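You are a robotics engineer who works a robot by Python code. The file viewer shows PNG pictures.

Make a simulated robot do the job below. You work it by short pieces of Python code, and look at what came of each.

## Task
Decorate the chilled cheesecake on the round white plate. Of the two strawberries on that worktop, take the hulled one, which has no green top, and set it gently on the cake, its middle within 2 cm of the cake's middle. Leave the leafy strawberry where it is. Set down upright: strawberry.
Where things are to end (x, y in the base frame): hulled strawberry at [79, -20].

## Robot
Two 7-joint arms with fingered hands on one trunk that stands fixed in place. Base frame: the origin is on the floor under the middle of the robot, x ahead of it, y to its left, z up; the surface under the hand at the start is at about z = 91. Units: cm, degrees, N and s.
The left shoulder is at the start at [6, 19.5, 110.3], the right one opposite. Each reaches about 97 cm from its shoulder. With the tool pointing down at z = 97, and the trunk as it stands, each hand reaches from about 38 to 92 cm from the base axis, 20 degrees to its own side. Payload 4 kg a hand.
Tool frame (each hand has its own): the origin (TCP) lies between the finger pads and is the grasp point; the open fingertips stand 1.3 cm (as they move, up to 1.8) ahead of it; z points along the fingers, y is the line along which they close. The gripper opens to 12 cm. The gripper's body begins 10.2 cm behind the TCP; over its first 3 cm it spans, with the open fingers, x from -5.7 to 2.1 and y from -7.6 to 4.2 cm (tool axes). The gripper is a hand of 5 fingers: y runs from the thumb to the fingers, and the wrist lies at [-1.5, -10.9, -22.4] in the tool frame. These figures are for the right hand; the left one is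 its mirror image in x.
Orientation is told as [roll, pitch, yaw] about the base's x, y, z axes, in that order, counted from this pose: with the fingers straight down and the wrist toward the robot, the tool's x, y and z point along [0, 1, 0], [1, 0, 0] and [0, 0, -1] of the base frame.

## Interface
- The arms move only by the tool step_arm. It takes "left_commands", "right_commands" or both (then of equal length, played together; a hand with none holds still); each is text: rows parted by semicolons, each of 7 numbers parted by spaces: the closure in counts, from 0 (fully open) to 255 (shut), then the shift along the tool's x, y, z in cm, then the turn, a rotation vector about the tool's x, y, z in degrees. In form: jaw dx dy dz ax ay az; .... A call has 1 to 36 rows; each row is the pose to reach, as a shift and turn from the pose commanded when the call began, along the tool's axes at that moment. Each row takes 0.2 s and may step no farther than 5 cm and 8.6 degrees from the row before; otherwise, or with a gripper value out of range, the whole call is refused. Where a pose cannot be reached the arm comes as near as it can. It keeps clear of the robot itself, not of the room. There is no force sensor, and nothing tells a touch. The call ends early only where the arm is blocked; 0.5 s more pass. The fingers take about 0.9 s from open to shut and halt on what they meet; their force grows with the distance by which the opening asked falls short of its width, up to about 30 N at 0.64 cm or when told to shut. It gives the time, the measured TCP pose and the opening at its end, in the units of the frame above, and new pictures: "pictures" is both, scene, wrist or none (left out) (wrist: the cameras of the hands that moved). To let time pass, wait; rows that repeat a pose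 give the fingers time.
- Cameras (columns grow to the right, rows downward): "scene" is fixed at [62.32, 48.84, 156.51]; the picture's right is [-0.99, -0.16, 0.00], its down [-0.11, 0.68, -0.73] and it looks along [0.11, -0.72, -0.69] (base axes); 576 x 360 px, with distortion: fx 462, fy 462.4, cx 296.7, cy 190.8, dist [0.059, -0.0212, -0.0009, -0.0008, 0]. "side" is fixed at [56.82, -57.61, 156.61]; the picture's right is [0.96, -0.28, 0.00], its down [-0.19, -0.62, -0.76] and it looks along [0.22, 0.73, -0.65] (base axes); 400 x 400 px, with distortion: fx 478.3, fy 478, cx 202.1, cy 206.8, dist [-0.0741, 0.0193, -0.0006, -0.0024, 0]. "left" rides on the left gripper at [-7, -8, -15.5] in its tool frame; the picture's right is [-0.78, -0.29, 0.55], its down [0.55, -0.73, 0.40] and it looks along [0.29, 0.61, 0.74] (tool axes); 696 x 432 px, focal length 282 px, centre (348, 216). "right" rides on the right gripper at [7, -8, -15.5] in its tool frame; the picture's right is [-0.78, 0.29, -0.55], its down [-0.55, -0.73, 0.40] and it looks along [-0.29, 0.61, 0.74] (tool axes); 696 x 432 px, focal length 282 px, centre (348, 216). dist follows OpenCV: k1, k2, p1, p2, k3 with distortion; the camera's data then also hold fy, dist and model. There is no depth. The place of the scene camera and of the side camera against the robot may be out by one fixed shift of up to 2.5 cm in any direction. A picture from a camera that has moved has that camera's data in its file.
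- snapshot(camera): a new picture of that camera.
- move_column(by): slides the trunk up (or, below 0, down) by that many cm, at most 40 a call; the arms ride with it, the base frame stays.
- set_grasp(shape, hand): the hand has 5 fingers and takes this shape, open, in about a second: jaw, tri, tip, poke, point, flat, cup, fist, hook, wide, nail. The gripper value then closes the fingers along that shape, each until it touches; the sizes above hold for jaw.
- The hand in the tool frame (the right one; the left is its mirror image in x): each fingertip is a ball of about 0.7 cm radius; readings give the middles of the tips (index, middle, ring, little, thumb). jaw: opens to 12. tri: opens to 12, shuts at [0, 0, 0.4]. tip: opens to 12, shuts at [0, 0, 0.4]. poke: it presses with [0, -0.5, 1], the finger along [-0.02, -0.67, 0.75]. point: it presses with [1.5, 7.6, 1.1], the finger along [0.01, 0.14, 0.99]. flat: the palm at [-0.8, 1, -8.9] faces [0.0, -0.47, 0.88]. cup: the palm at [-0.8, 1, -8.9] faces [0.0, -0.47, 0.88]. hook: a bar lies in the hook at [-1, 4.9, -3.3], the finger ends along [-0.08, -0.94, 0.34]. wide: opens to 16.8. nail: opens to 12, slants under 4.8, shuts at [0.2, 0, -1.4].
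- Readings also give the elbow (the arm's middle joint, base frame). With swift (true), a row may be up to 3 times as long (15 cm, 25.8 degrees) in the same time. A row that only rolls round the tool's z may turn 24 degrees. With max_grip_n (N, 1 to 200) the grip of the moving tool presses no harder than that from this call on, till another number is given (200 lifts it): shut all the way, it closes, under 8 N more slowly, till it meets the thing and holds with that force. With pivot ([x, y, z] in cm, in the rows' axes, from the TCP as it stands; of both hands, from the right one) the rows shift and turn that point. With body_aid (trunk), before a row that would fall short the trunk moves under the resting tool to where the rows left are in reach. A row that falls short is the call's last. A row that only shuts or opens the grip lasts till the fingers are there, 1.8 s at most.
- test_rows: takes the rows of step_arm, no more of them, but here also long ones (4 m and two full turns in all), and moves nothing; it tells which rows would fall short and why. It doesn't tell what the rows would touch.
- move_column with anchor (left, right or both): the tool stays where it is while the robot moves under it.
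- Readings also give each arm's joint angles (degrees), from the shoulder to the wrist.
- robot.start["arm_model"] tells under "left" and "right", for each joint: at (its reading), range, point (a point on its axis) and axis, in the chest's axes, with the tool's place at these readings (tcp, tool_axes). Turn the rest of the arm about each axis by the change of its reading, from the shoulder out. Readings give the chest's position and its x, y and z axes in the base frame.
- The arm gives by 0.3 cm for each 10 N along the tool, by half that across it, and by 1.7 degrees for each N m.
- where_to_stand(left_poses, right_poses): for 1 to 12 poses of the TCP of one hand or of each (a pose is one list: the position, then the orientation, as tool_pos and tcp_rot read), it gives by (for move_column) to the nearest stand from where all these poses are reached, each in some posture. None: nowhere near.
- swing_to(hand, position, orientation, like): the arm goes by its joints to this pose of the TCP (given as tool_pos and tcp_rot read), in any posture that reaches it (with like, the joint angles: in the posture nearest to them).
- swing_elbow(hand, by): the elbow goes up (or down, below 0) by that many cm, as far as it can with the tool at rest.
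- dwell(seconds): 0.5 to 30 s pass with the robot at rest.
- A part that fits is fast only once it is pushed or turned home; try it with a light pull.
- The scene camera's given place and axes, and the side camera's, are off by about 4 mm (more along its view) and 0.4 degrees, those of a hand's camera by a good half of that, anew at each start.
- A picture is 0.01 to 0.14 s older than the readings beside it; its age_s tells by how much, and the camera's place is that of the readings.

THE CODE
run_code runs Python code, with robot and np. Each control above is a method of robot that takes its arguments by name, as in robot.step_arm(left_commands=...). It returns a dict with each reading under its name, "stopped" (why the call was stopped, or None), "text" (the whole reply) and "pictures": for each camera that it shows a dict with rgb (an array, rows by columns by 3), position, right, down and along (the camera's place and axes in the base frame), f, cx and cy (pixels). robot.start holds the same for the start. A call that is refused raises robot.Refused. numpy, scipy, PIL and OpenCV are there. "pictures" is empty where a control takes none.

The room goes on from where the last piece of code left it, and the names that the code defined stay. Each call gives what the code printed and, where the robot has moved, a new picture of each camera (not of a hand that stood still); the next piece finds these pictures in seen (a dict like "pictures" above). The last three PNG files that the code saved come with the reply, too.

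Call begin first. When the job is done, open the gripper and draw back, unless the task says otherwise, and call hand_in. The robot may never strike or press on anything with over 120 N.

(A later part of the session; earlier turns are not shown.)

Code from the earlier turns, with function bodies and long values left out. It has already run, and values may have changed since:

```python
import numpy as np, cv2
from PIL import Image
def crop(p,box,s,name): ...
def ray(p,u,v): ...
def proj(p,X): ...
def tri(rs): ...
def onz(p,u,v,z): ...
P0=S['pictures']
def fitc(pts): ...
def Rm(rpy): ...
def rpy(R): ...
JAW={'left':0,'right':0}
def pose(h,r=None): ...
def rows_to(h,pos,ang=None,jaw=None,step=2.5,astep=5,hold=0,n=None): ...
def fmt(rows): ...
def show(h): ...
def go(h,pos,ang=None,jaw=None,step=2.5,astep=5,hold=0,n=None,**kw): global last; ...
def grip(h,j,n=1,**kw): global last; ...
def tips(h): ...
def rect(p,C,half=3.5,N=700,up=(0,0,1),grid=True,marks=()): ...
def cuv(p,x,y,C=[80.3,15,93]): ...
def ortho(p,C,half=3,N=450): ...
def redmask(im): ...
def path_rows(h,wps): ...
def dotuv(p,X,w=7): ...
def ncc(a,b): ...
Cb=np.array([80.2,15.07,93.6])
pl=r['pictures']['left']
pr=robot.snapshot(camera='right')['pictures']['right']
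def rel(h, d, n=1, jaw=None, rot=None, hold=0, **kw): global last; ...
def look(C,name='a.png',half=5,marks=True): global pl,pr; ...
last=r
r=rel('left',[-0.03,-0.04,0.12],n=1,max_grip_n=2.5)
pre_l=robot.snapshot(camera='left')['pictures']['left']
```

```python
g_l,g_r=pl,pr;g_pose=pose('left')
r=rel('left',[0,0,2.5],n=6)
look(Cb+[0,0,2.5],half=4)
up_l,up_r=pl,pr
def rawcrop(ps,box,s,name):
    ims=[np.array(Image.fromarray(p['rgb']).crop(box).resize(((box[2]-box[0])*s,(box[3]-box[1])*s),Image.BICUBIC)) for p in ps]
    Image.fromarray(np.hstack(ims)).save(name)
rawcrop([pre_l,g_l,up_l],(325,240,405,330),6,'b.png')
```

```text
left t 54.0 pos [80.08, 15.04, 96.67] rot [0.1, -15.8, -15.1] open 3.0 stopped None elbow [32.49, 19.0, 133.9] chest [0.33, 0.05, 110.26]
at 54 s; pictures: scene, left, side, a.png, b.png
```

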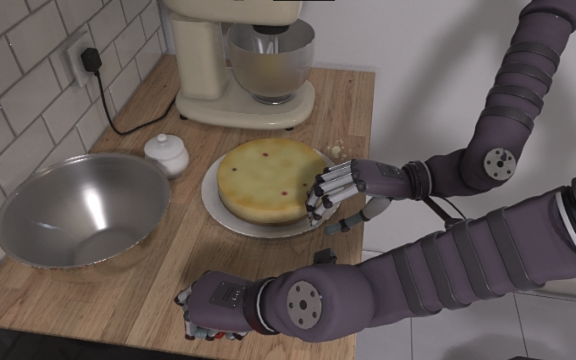

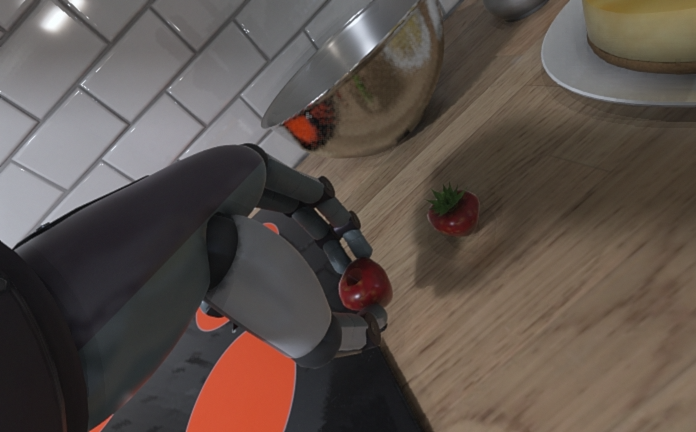

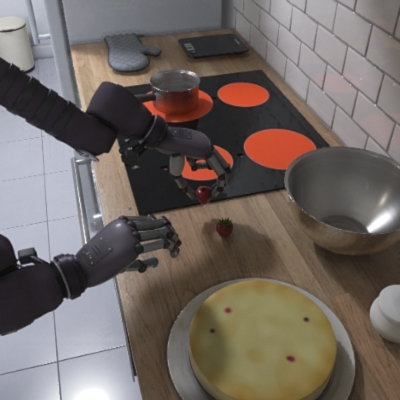

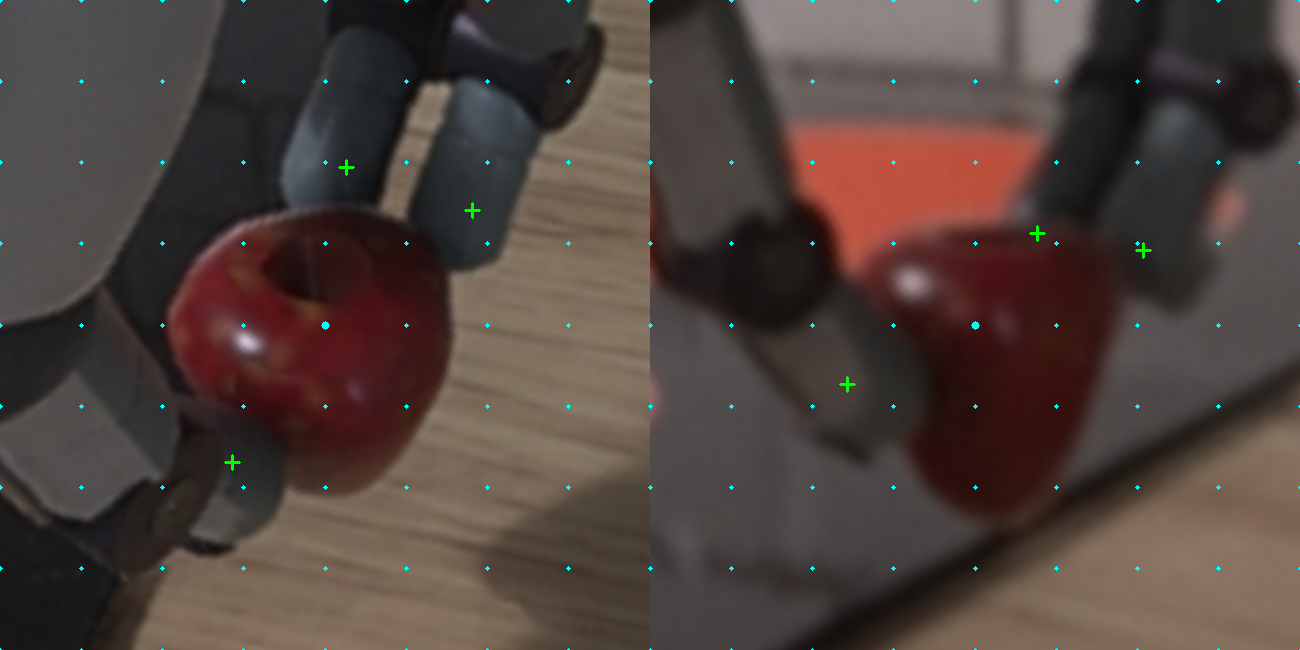

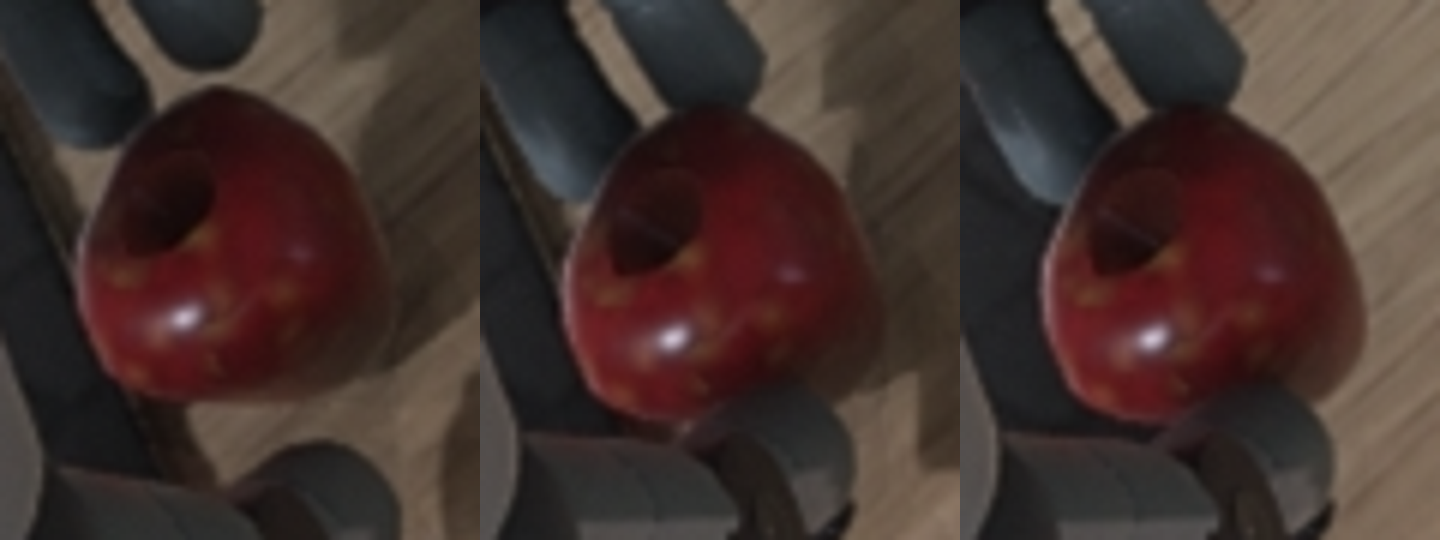

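```python
r=rel('left',[0,0,7],n=8)
r=go('right',[58,-12,103],[0,-50,15])
r=go('right',[61,-31,102],[0,-55,20])
r=go('left',[78.5,-5,104],[0,-15,-16],step=1.3)
r=go('left',[79.2,-20.0,102],[0,-14.8,-17],step=1.0)
print(last['left_joint angles'])
Cc=pose('left')[0]+[0,0,-2.5]
look(Cc,half=6)
rawcrop([up_l,pl],(325,240,405,330),6,'b.png')
```

```text
left t 56.3 pos [80.23, 15.26, 103.69] rot [0.0, -15.6, -15.2] open 2.95 stopped None elbow [30.28, 26.89, 135.11] chest [0.34, 0.07, 110.3]
right t 58.0 pos [58.07, -12.3, 103.1] rot [0.2, -49.9, 14.8] open 2.38 stopped None elbow [20.18, -36.26, 138.12] chest [0.3, 0.05, 110.3]
right t 60.9 pos [61.27, -31.13, 101.97] rot [-0.7, -55.0, 20.8] open 2.38 stopped None elbow [16.08, -42.77, 135.23] chest [0.25, -0.08, 110.26]
left t 65.2 pos [78.61, -5.02, 104.08] rot [0.0, -15.1, -15.6] open 2.83 stopped None elbow [30.24, 12.61, 134.81] chest [0.21, -0.13, 110.14]
left t 69.1 pos [79.16, -19.98, 102.01] rot [0.3, -15.1, -17.1] open 2.82 stopped None elbow [33.27, 5.26, 128.37] chest [0.21, -0.17, 110.14]
[-36.7, 64.2, -6.8, 63.0, -63.3, 22.7, 63.1]
at 69 s; pictures: scene, right, left, side, a.png, b.png
```

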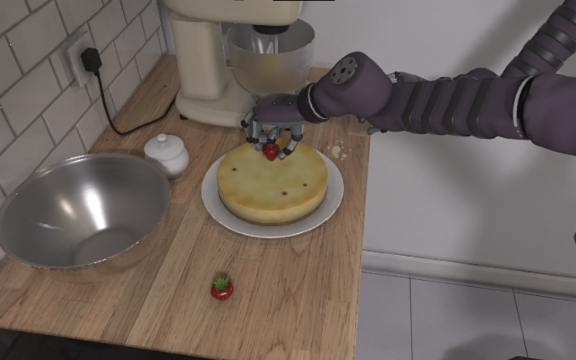

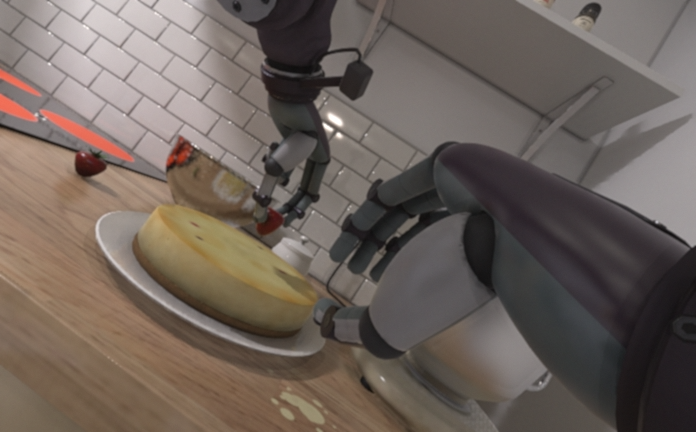

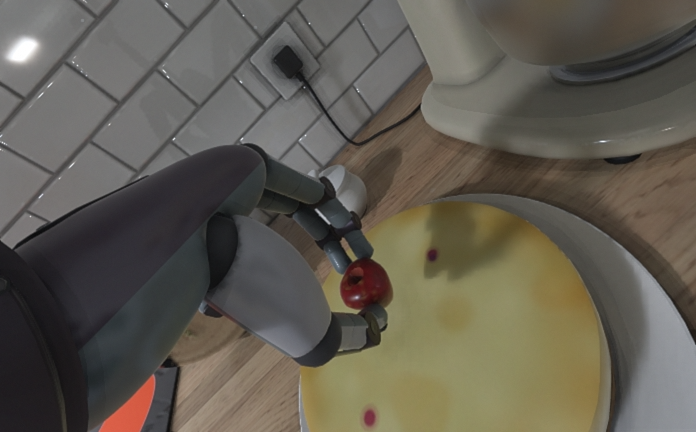

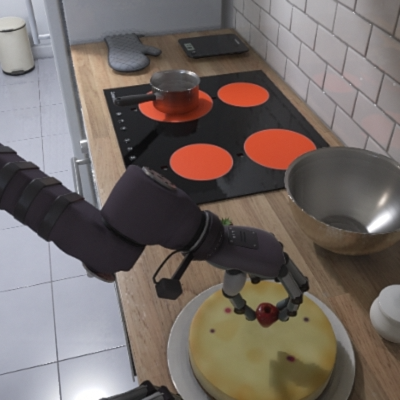

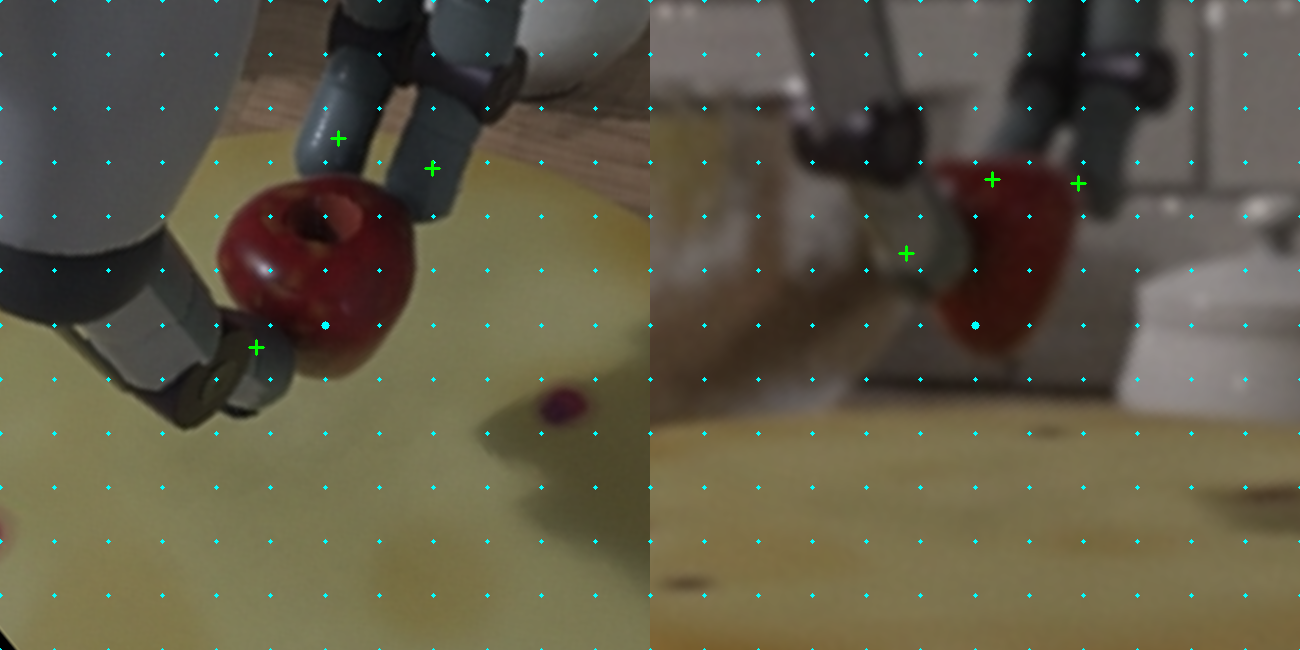

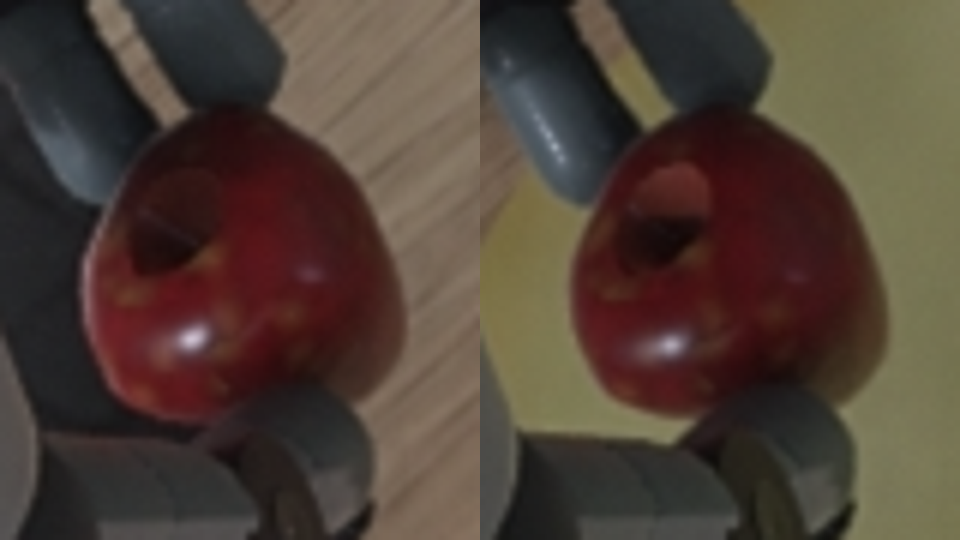

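```python
r=rel('left',[0,0,-2.0],n=6,rot=[0,-0.5,0])
Cc=np.array([79.2,-20.1,97.5])
look(Cc,half=4)
DOT={'A':[75.4,-14.1,96.0],'B':[71.95,-17.15,96.0],'C':[86.65,-19.25,96.0],'D':[81.5,-24.95,96.0]}
Image.fromarray(rect(pr,[79.2,-20.1,96],12,1200,marks=list(DOT.values())+[[79.2+11*np.cos(a),-20.1+11*np.sin(a),96] for a in np.radians(np.arange(0,360,30))],grid=False)[350:900]).save('b.png')
print(pr['position'])
```

```text
left t 70.9 pos [79.12, -20.06, 99.98] rot [0.3, -15.1, -17.1] open 2.92 stopped None elbow [33.02, 4.48, 127.66] chest [0.22, -0.18, 110.14]
[ 42.64 -30.7  104.31]
at 71 s; pictures: scene, left, side, a.png, b.png
```

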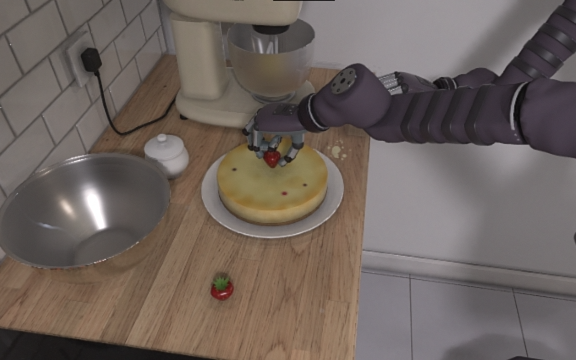

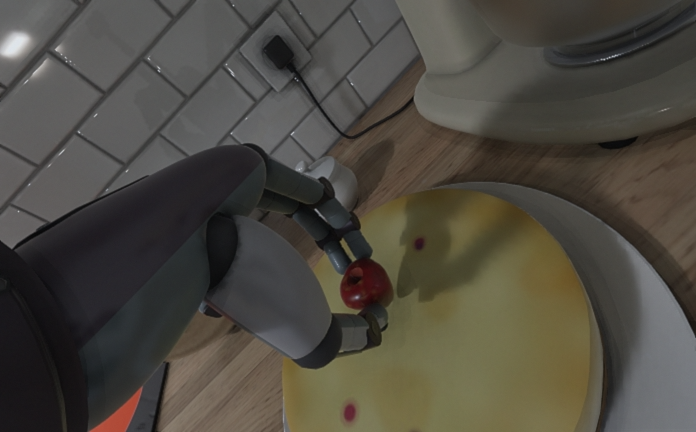

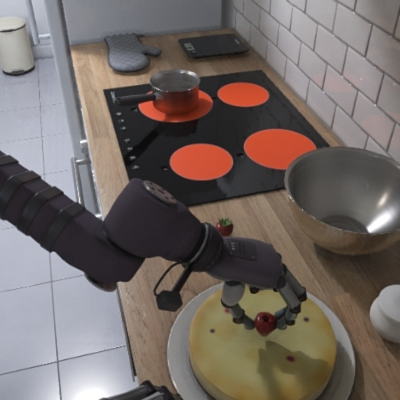

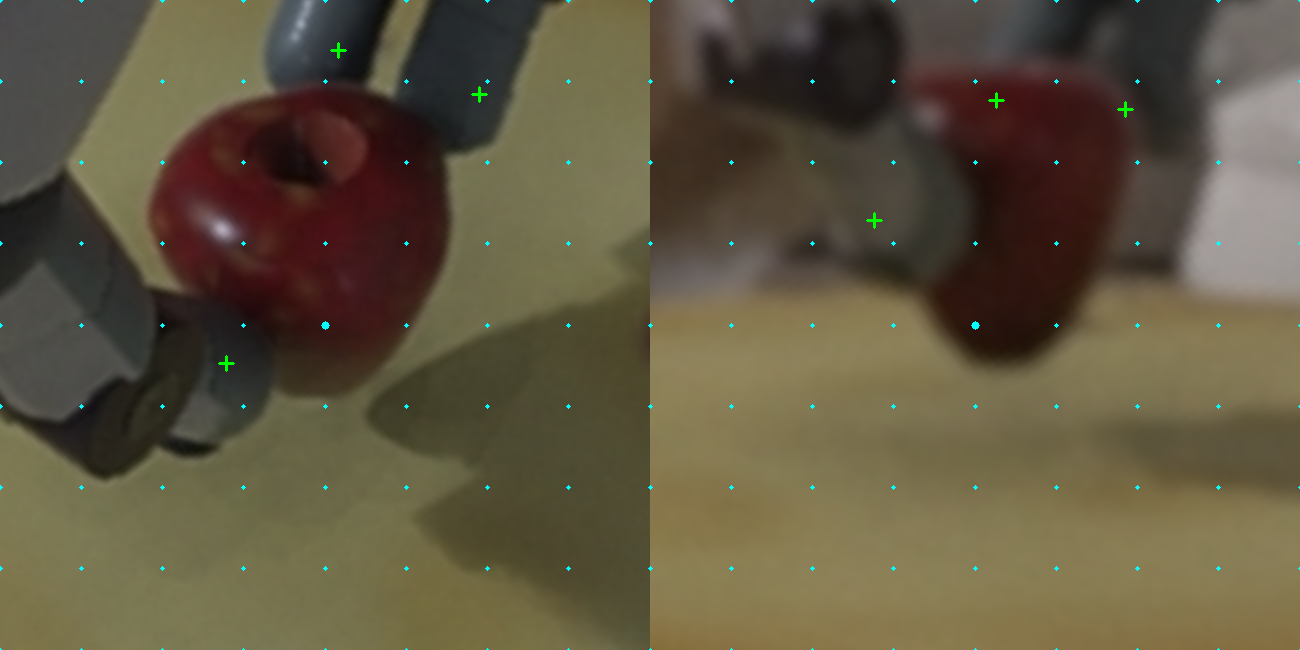

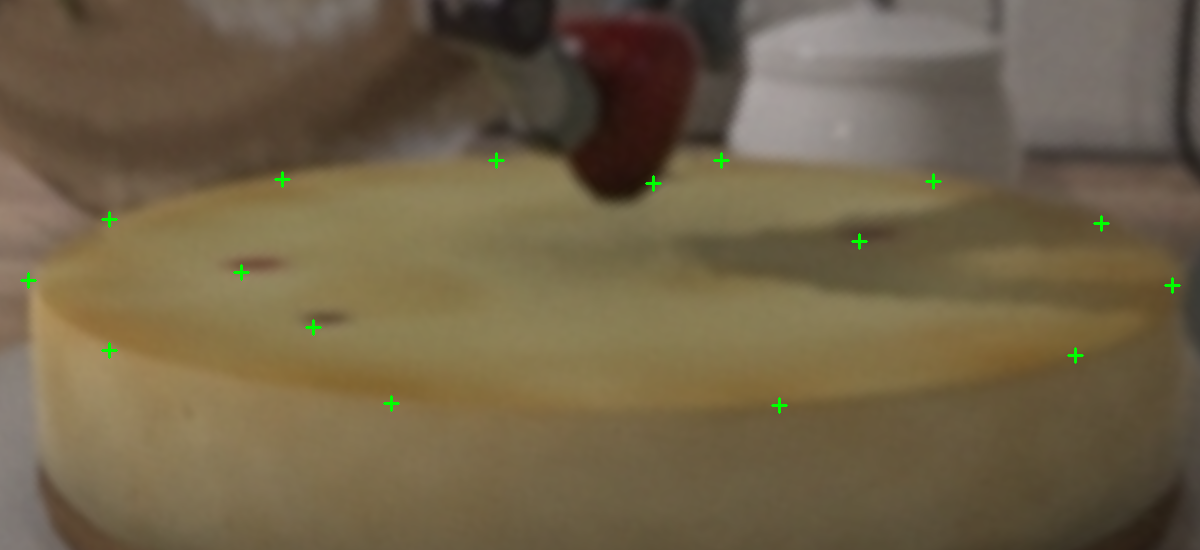

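```python
seq=[(pl,pr)]
r=rel('left',[0,0,-0.55],n=4,rot=[0,-0.3,0])
look(Cc,half=4);seq.append((pl,pr))
rawcrop([s[0] for s in seq],(325,240,425,330),6,'b.png')
```

```text
left t 72.1 pos [79.11, -20.04, 99.36] rot [0.0, -15.7, -17.1] open 2.92 stopped None elbow [32.67, 4.15, 127.61] chest [0.22, -0.18, 110.14]
at 72 s; pictures: scene, left, side, a.png, b.png
```

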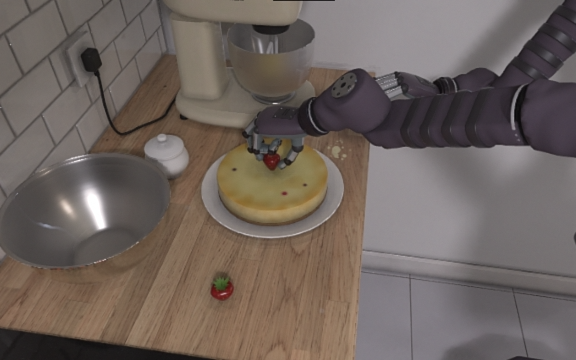

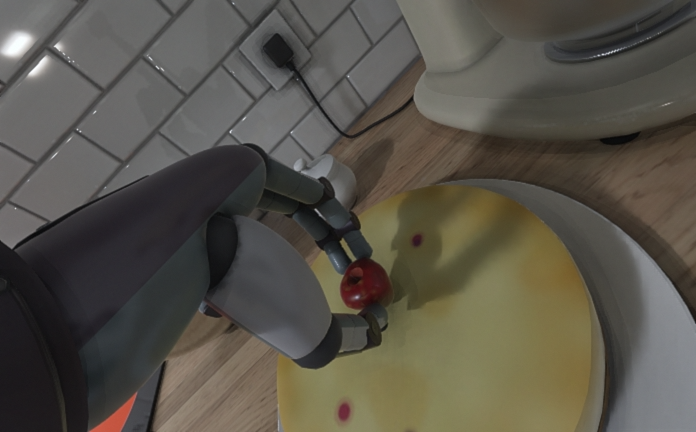

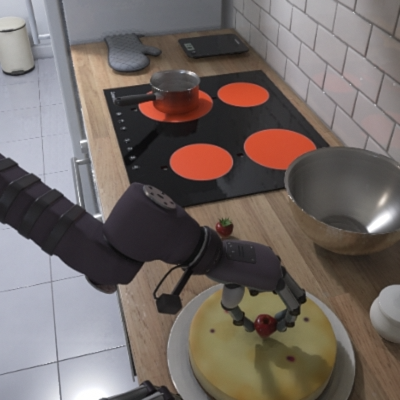

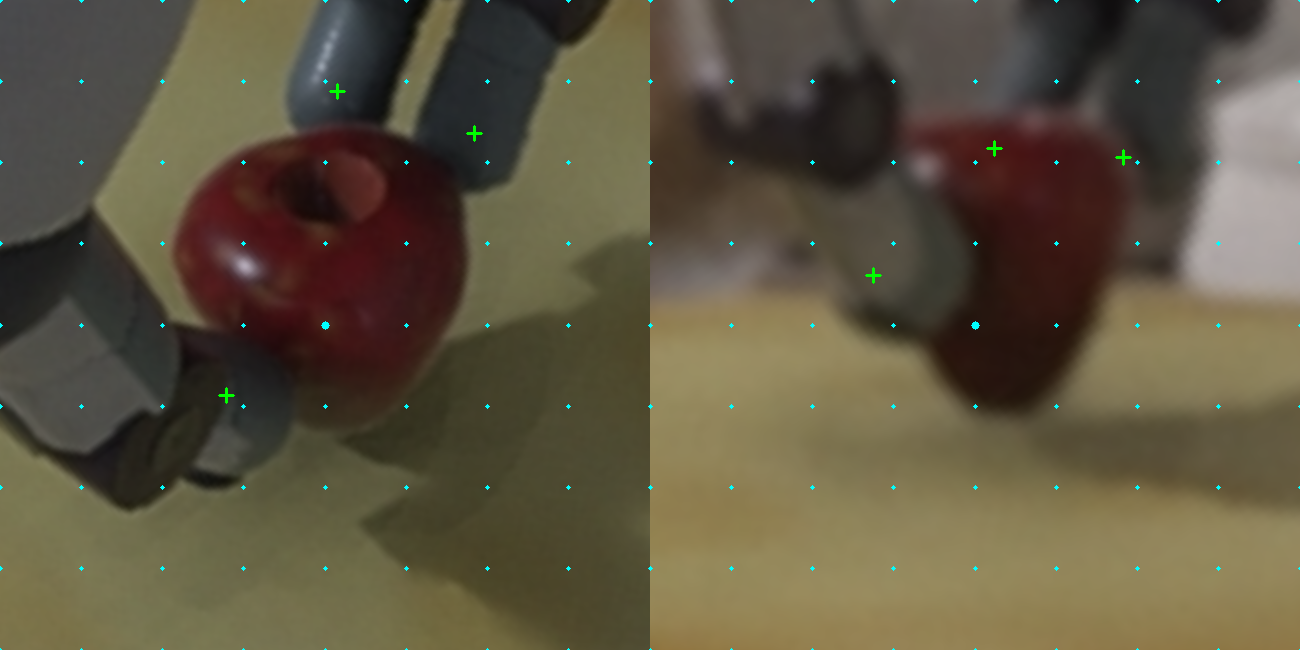

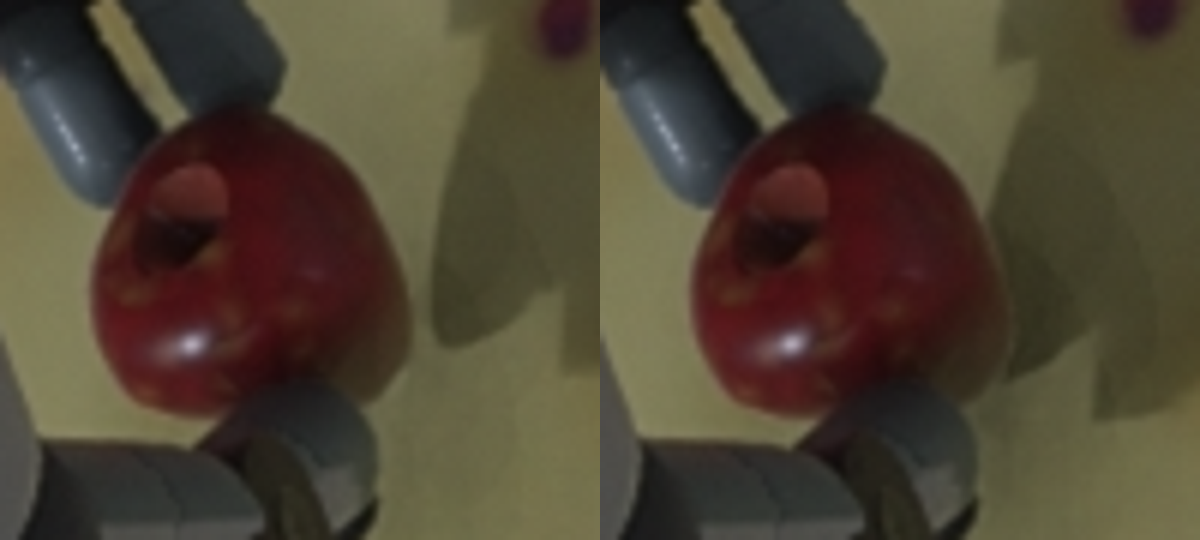

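```python
def berry_shift(a,b,box=(345,262,390,305)):
    # image shift of the berry between two left-camera pictures (px)
    f=lambda p:(p['rgb'][...,0].astype(np.float32)-p['rgb'][...,1].astype(np.float32))
    A=f(a)[box[1]:box[3],box[0]:box[2]];B=f(b)[box[1]:box[3],box[0]:box[2]]
    W=np.eye(2,3,dtype=np.float32)
    _,W=cv2.findTransformECC(A,B,W,cv2.MOTION_TRANSLATION,(3,100,1e-5),None,3)
    return W[:,2].round(2)
def foot(p):
    im=rect(p,Cc,4,650,grid=False).astype(float)
    col=im[:,335:365,1].mean(1)
    seg=col[330:480];mid=(seg[:20].mean()+seg.max())/2
    return 330+np.argmax(seg>mid)
def rcent(p):
    im=rect(p,Cc,4,650,grid=False).astype(float)+1
    m=(im[...,0]/im[...,1]>1.6);m[:60]=0;m[:,:300]=0;m[:,520:]=0
    yy,xx=np.nonzero(m);return round(xx.mean(),1),round(yy.mean(),1)
for s in seq: print(foot(s[1]),rcent(s[1]),berry_shift(seq[0][0],s[0]))
r=rel('left',[0,0,-0.2],n=2,hold=1)
look(Cc,half=4);seq.append((pl,pr))
print(foot(pr),rcent(pr),berry_shift(seq[0][0],pl))
rawcrop([s[0] for s in seq[-2:]],(325,240,425,330),6,'b.png')
```

```text
365 (np.float64(380.8), np.float64(198.1)) [-0.  0.]
416 (np.float64(379.6), np.float64(245.5)) [-0.08  0.01]
left t 72.8 pos [79.26, -20.07, 99.08] rot [0.0, -15.7, -17.1] open 2.94 stopped None elbow [32.78, 3.67, 127.5] chest [0.21, -0.18, 110.15]
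432 (np.float64(382.6), np.float64(259.2)) [-0.07 -0.09]
at 73 s; pictures: scene, side, a.png, b.png
```

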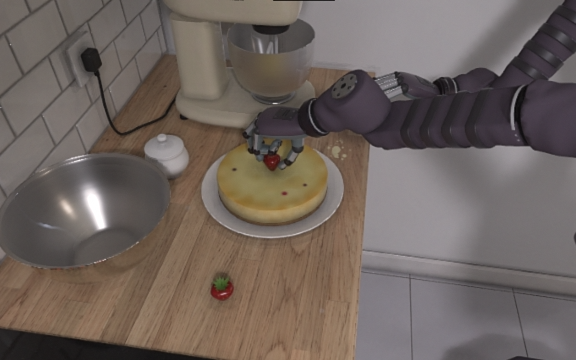

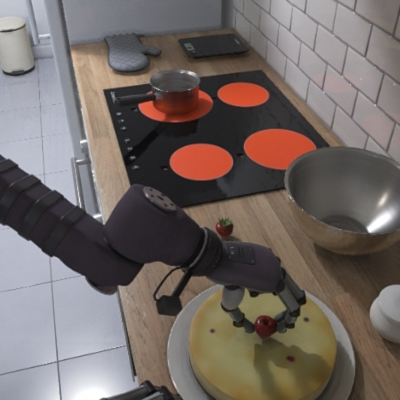

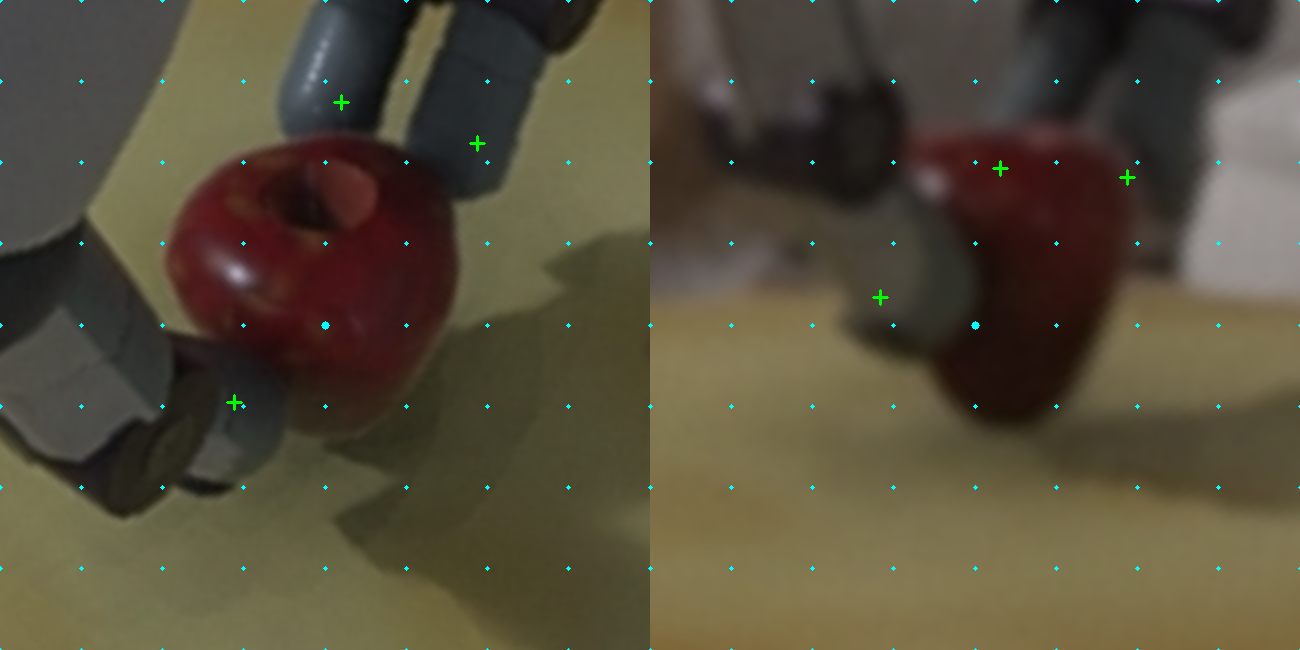

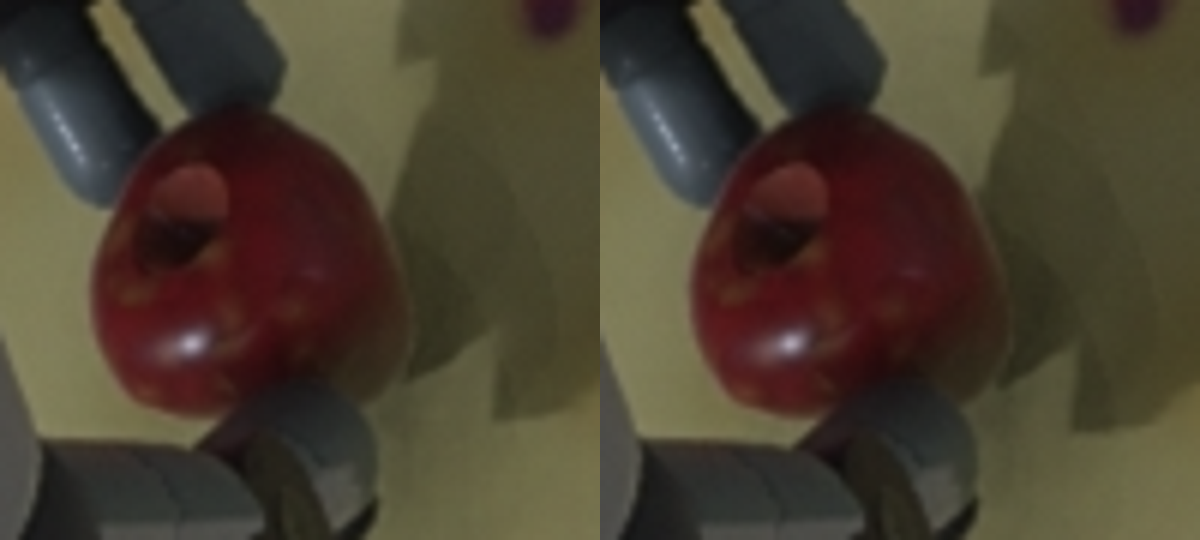

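```python
r=rel('left',[0,0,-0.12],n=2,hold=1)
look(Cc,half=4);seq.append((pl,pr))
print(foot(pr),rcent(pr),berry_shift(seq[0][0],pl))
rawcrop([s[0] for s in seq[-2:]],(325,240,425,330),6,'b.png')
```

```text
left t 73.5 pos [79.03, -20.13, 99.22] rot [0.0, -15.7, -17.1] open 2.94 stopped None elbow [32.74, 3.63, 127.61] chest [0.2, -0.18, 110.15]
434 (np.float64(381.3), np.float64(261.0)) [-0.57  0.34]
at 73 s; pictures: scene, side, a.png, b.png
```

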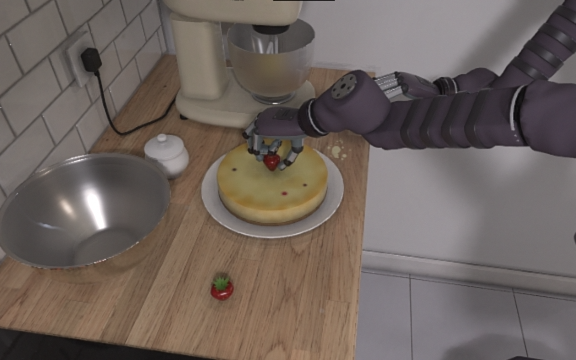

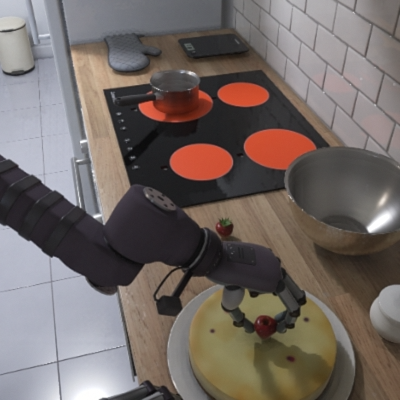

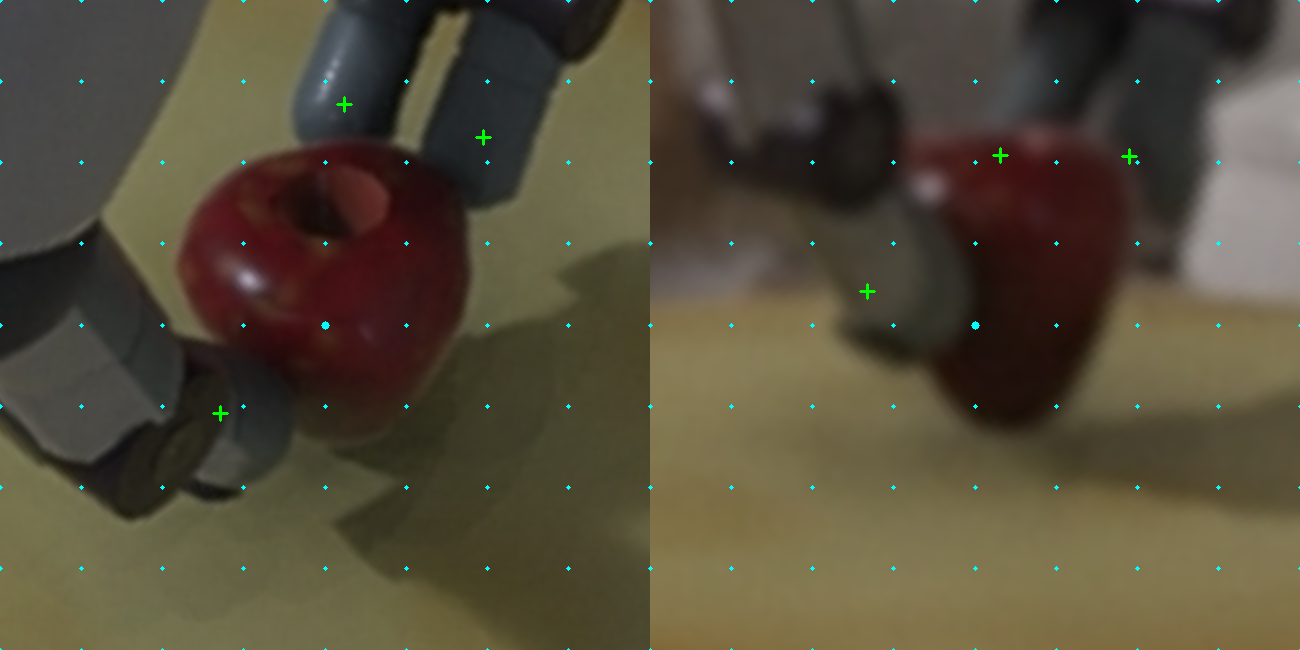

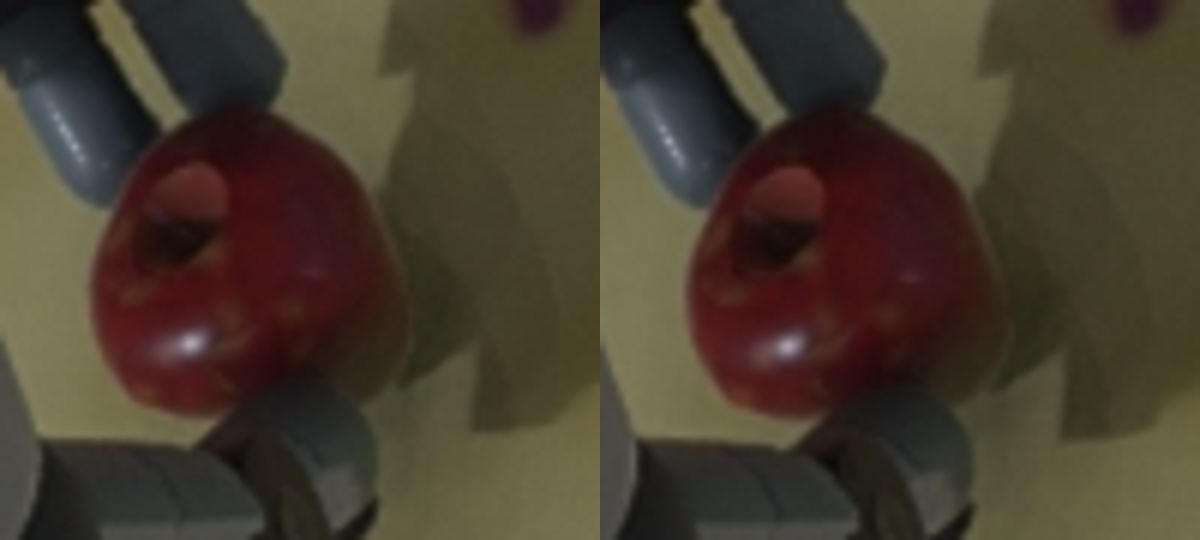

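```python
last=robot.step_arm(left_commands=fmt([[j,0,0,0,0,0,0] for j in (186,178,170,162,162)]));JAW['left']=162;show('left')
last=robot.dwell(seconds=1.0)
look(Cc,half=4);seq.append((pl,pr))
print(foot(pr),rcent(pr),tips('left'))
```

```text
left t 75.0 pos [79.07, -20.21, 99.11] rot [0.0, -15.7, -17.1] open 4.36 stopped None elbow [33.16, 3.6, 127.5] chest [0.21, -0.18, 110.14]
434 (np.float64(376.2), np.float64(263.7)) [[ 81.67 -21.93  99.48]
 [ 82.18 -20.17  99.39]
 [ 77.1  -17.09 105.21]
 [ 77.37 -15.81 105.79]
 [ 76.52 -19.45  97.89]]
at 76 s; pictures: scene, left, side, a.png
```

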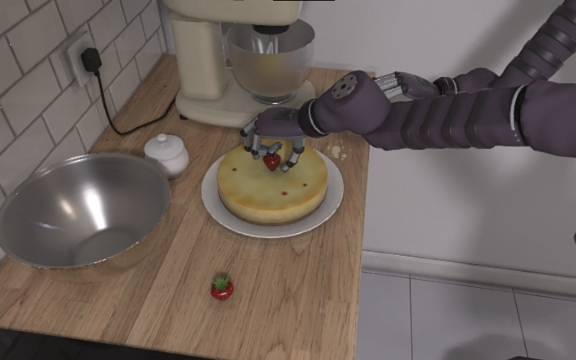

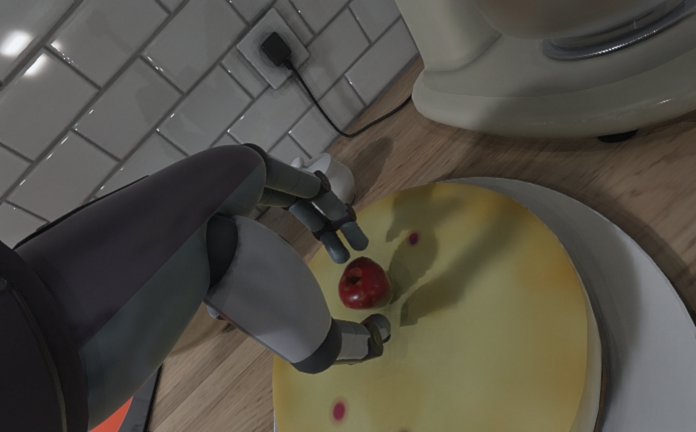

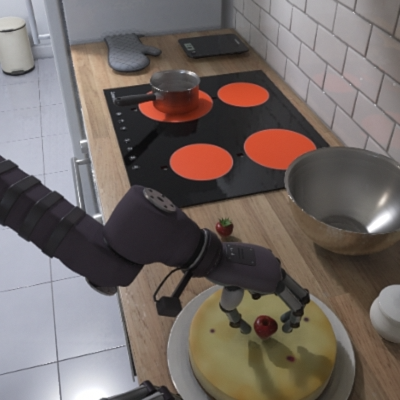

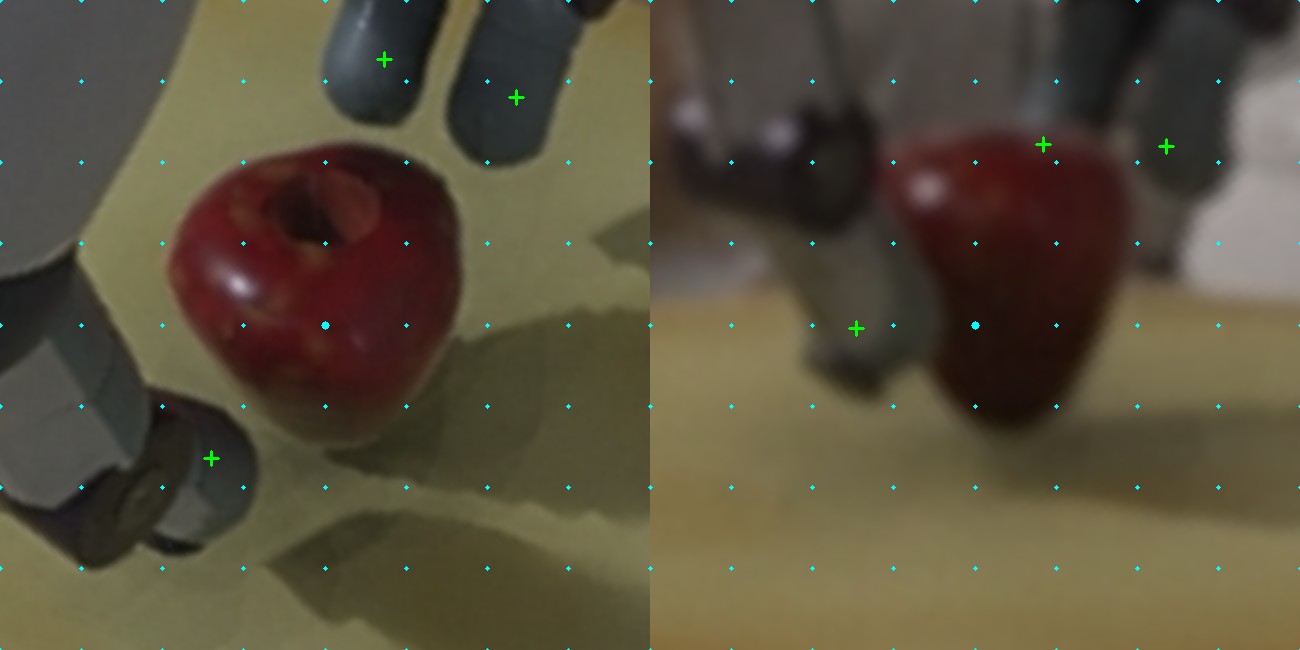

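```python
last=robot.step_arm(left_commands=fmt([[j,0,0,0,0,0,0] for j in (150,138,130)]));JAW['left']=130;show('left')
r=rel('left',[0,0,4.5],n=8)
r=rel('left',[-3,1,4],n=5,pictures='wrist');fin=[r['pictures']['left']]
look(Cc,half=5,marks=False)
```

```text
left t 77.3 pos [79.07, -20.21, 99.11] rot [0.0, -15.7, -17.1] open 5.97 stopped None elbow [33.16, 3.6, 127.5] chest [0.21, -0.18, 110.14]
left t 79.5 pos [79.07, -20.04, 103.57] rot [0.0, -15.7, -17.1] open 6.0 stopped None elbow [32.86, 5.51, 128.71] chest [0.21, -0.18, 110.14]
left t 81.0 pos [76.01, -19.12, 107.54] rot [0.1, -15.8, -17.2] open 6.0 stopped None elbow [30.0, 6.84, 133.01] chest [0.19, -0.16, 110.16]
at 81 s; pictures: scene, left, side, a.png
```

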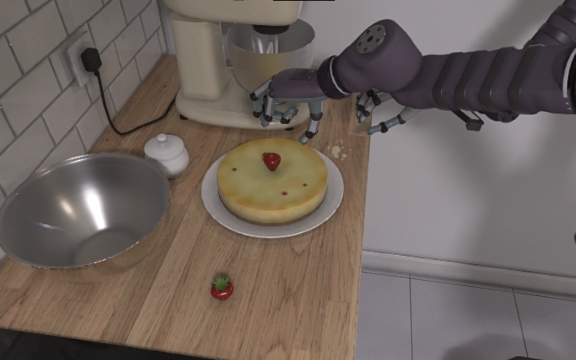

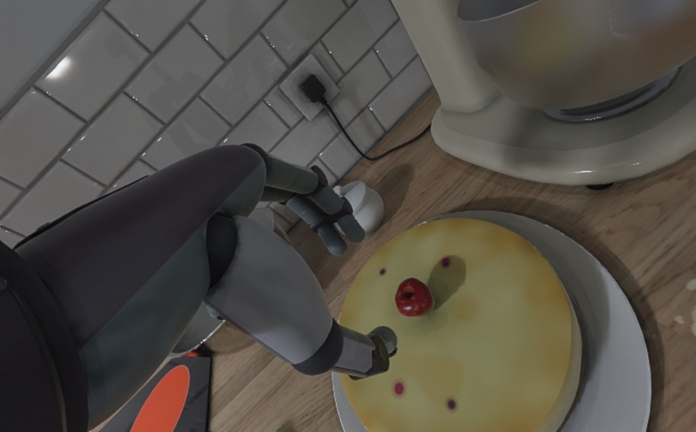

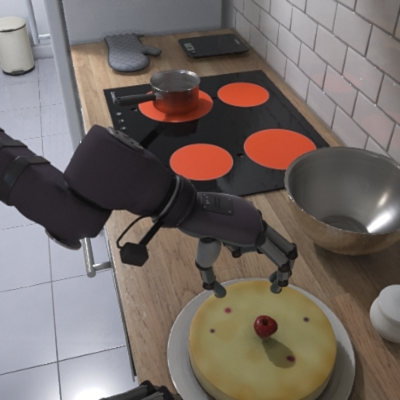

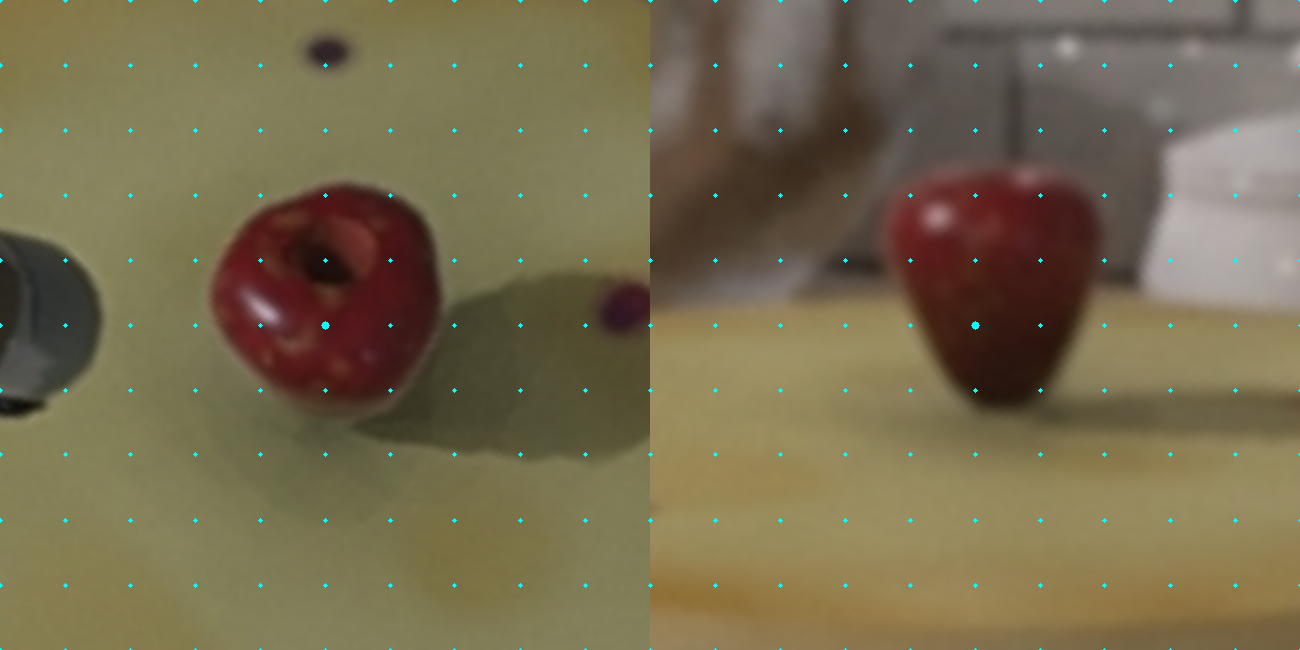

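```python
finr=pr
r=go('left',[68,2,114],[0,-10,-10],pictures='wrist');fin.append(r['pictures']['left'])
r=go('left',[58.5,17,120],[0,0,0],jaw=0)
r=go('right',[57,-28,112],[0,-30,10])
r=go('right',[58,-26,116],[0,0,0],jaw=0,hold=3)
last=robot.dwell(seconds=5)
F={c:robot.snapshot(camera=c)['pictures'][c] for c in ('scene','side','left','right')}
def cent(p,X,w):
    u,v=proj(p,X)[0];ui,vi=int(u),int(v)
    f=p['rgb'][vi-w:vi+w,ui-w:ui+w].astype(float)+1
    m=(f[...,0]/f[...,1]>1.7).astype(np.uint8)
    cs,_=cv2.findContours(m,cv2.RETR_EXTERNAL,cv2.CHAIN_APPROX_NONE);c=cv2.convexHull(max(cs,key=cv2.contourArea));M=cv2.moments(c)
    return ui-w+M['m10']/M['m00'],vi-w+M['m01']/M['m00']
X=[79.1,-20.1,98.2]
print('berry',tri([ray(p,*cent(p,X,w)) for p,w in ((fin[0],26),(fin[1],24),(finr,20),(F['right'],20))]))
L=[82.1,7,92.9]
for c in ('scene','side'):
    print('leafy',c,np.round(cent(P0[c],L,14),1),np.round(cent(F[c],L,14),1))
Image.fromarray(np.hstack([rect(F[c],X,5,400,grid=False) for c in ('scene','side','right')])).save('a.png')
Image.fromarray(np.hstack([P0['scene']['rgb'],F['scene']['rgb']])).save('b.png')
```

```text
left t 83.6 pos [67.93, 2.03, 114.04] rot [0.2, -10.0, -10.1] open 6.0 stopped None elbow [20.64, 20.8, 142.87] chest [0.17, -0.11, 110.16]
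left t 85.8 pos [58.71, 16.98, 119.97] rot [-0.2, -0.2, 0.3] open 11.94 stopped None elbow [12.45, 28.45, 143.76] chest [0.23, 0.02, 110.2]
right t 88.2 pos [57.26, -27.79, 112.01] rot [0.4, -30.0, 9.6] open 2.38 stopped None elbow [6.12, -27.83, 144.66] chest [0.21, 0.07, 110.2]
right t 90.3 pos [57.73, -26.05, 116.09] rot [-0.2, 0.1, 0.2] open 11.29 stopped None elbow [10.73, -31.25, 143.26] chest [0.22, 0.07, 110.2]
berry (array([ 79.07631989, -20.32748511,  98.41920759]), [0.14, 0.22, 0.13, 0.24])
leafy scene [221.1 290.7] [221.1 290.7]
leafy side [224.2 229.7] [224.1 229.7]
at 97 s; pictures: scene, right, left, side, a.png, b.png
```

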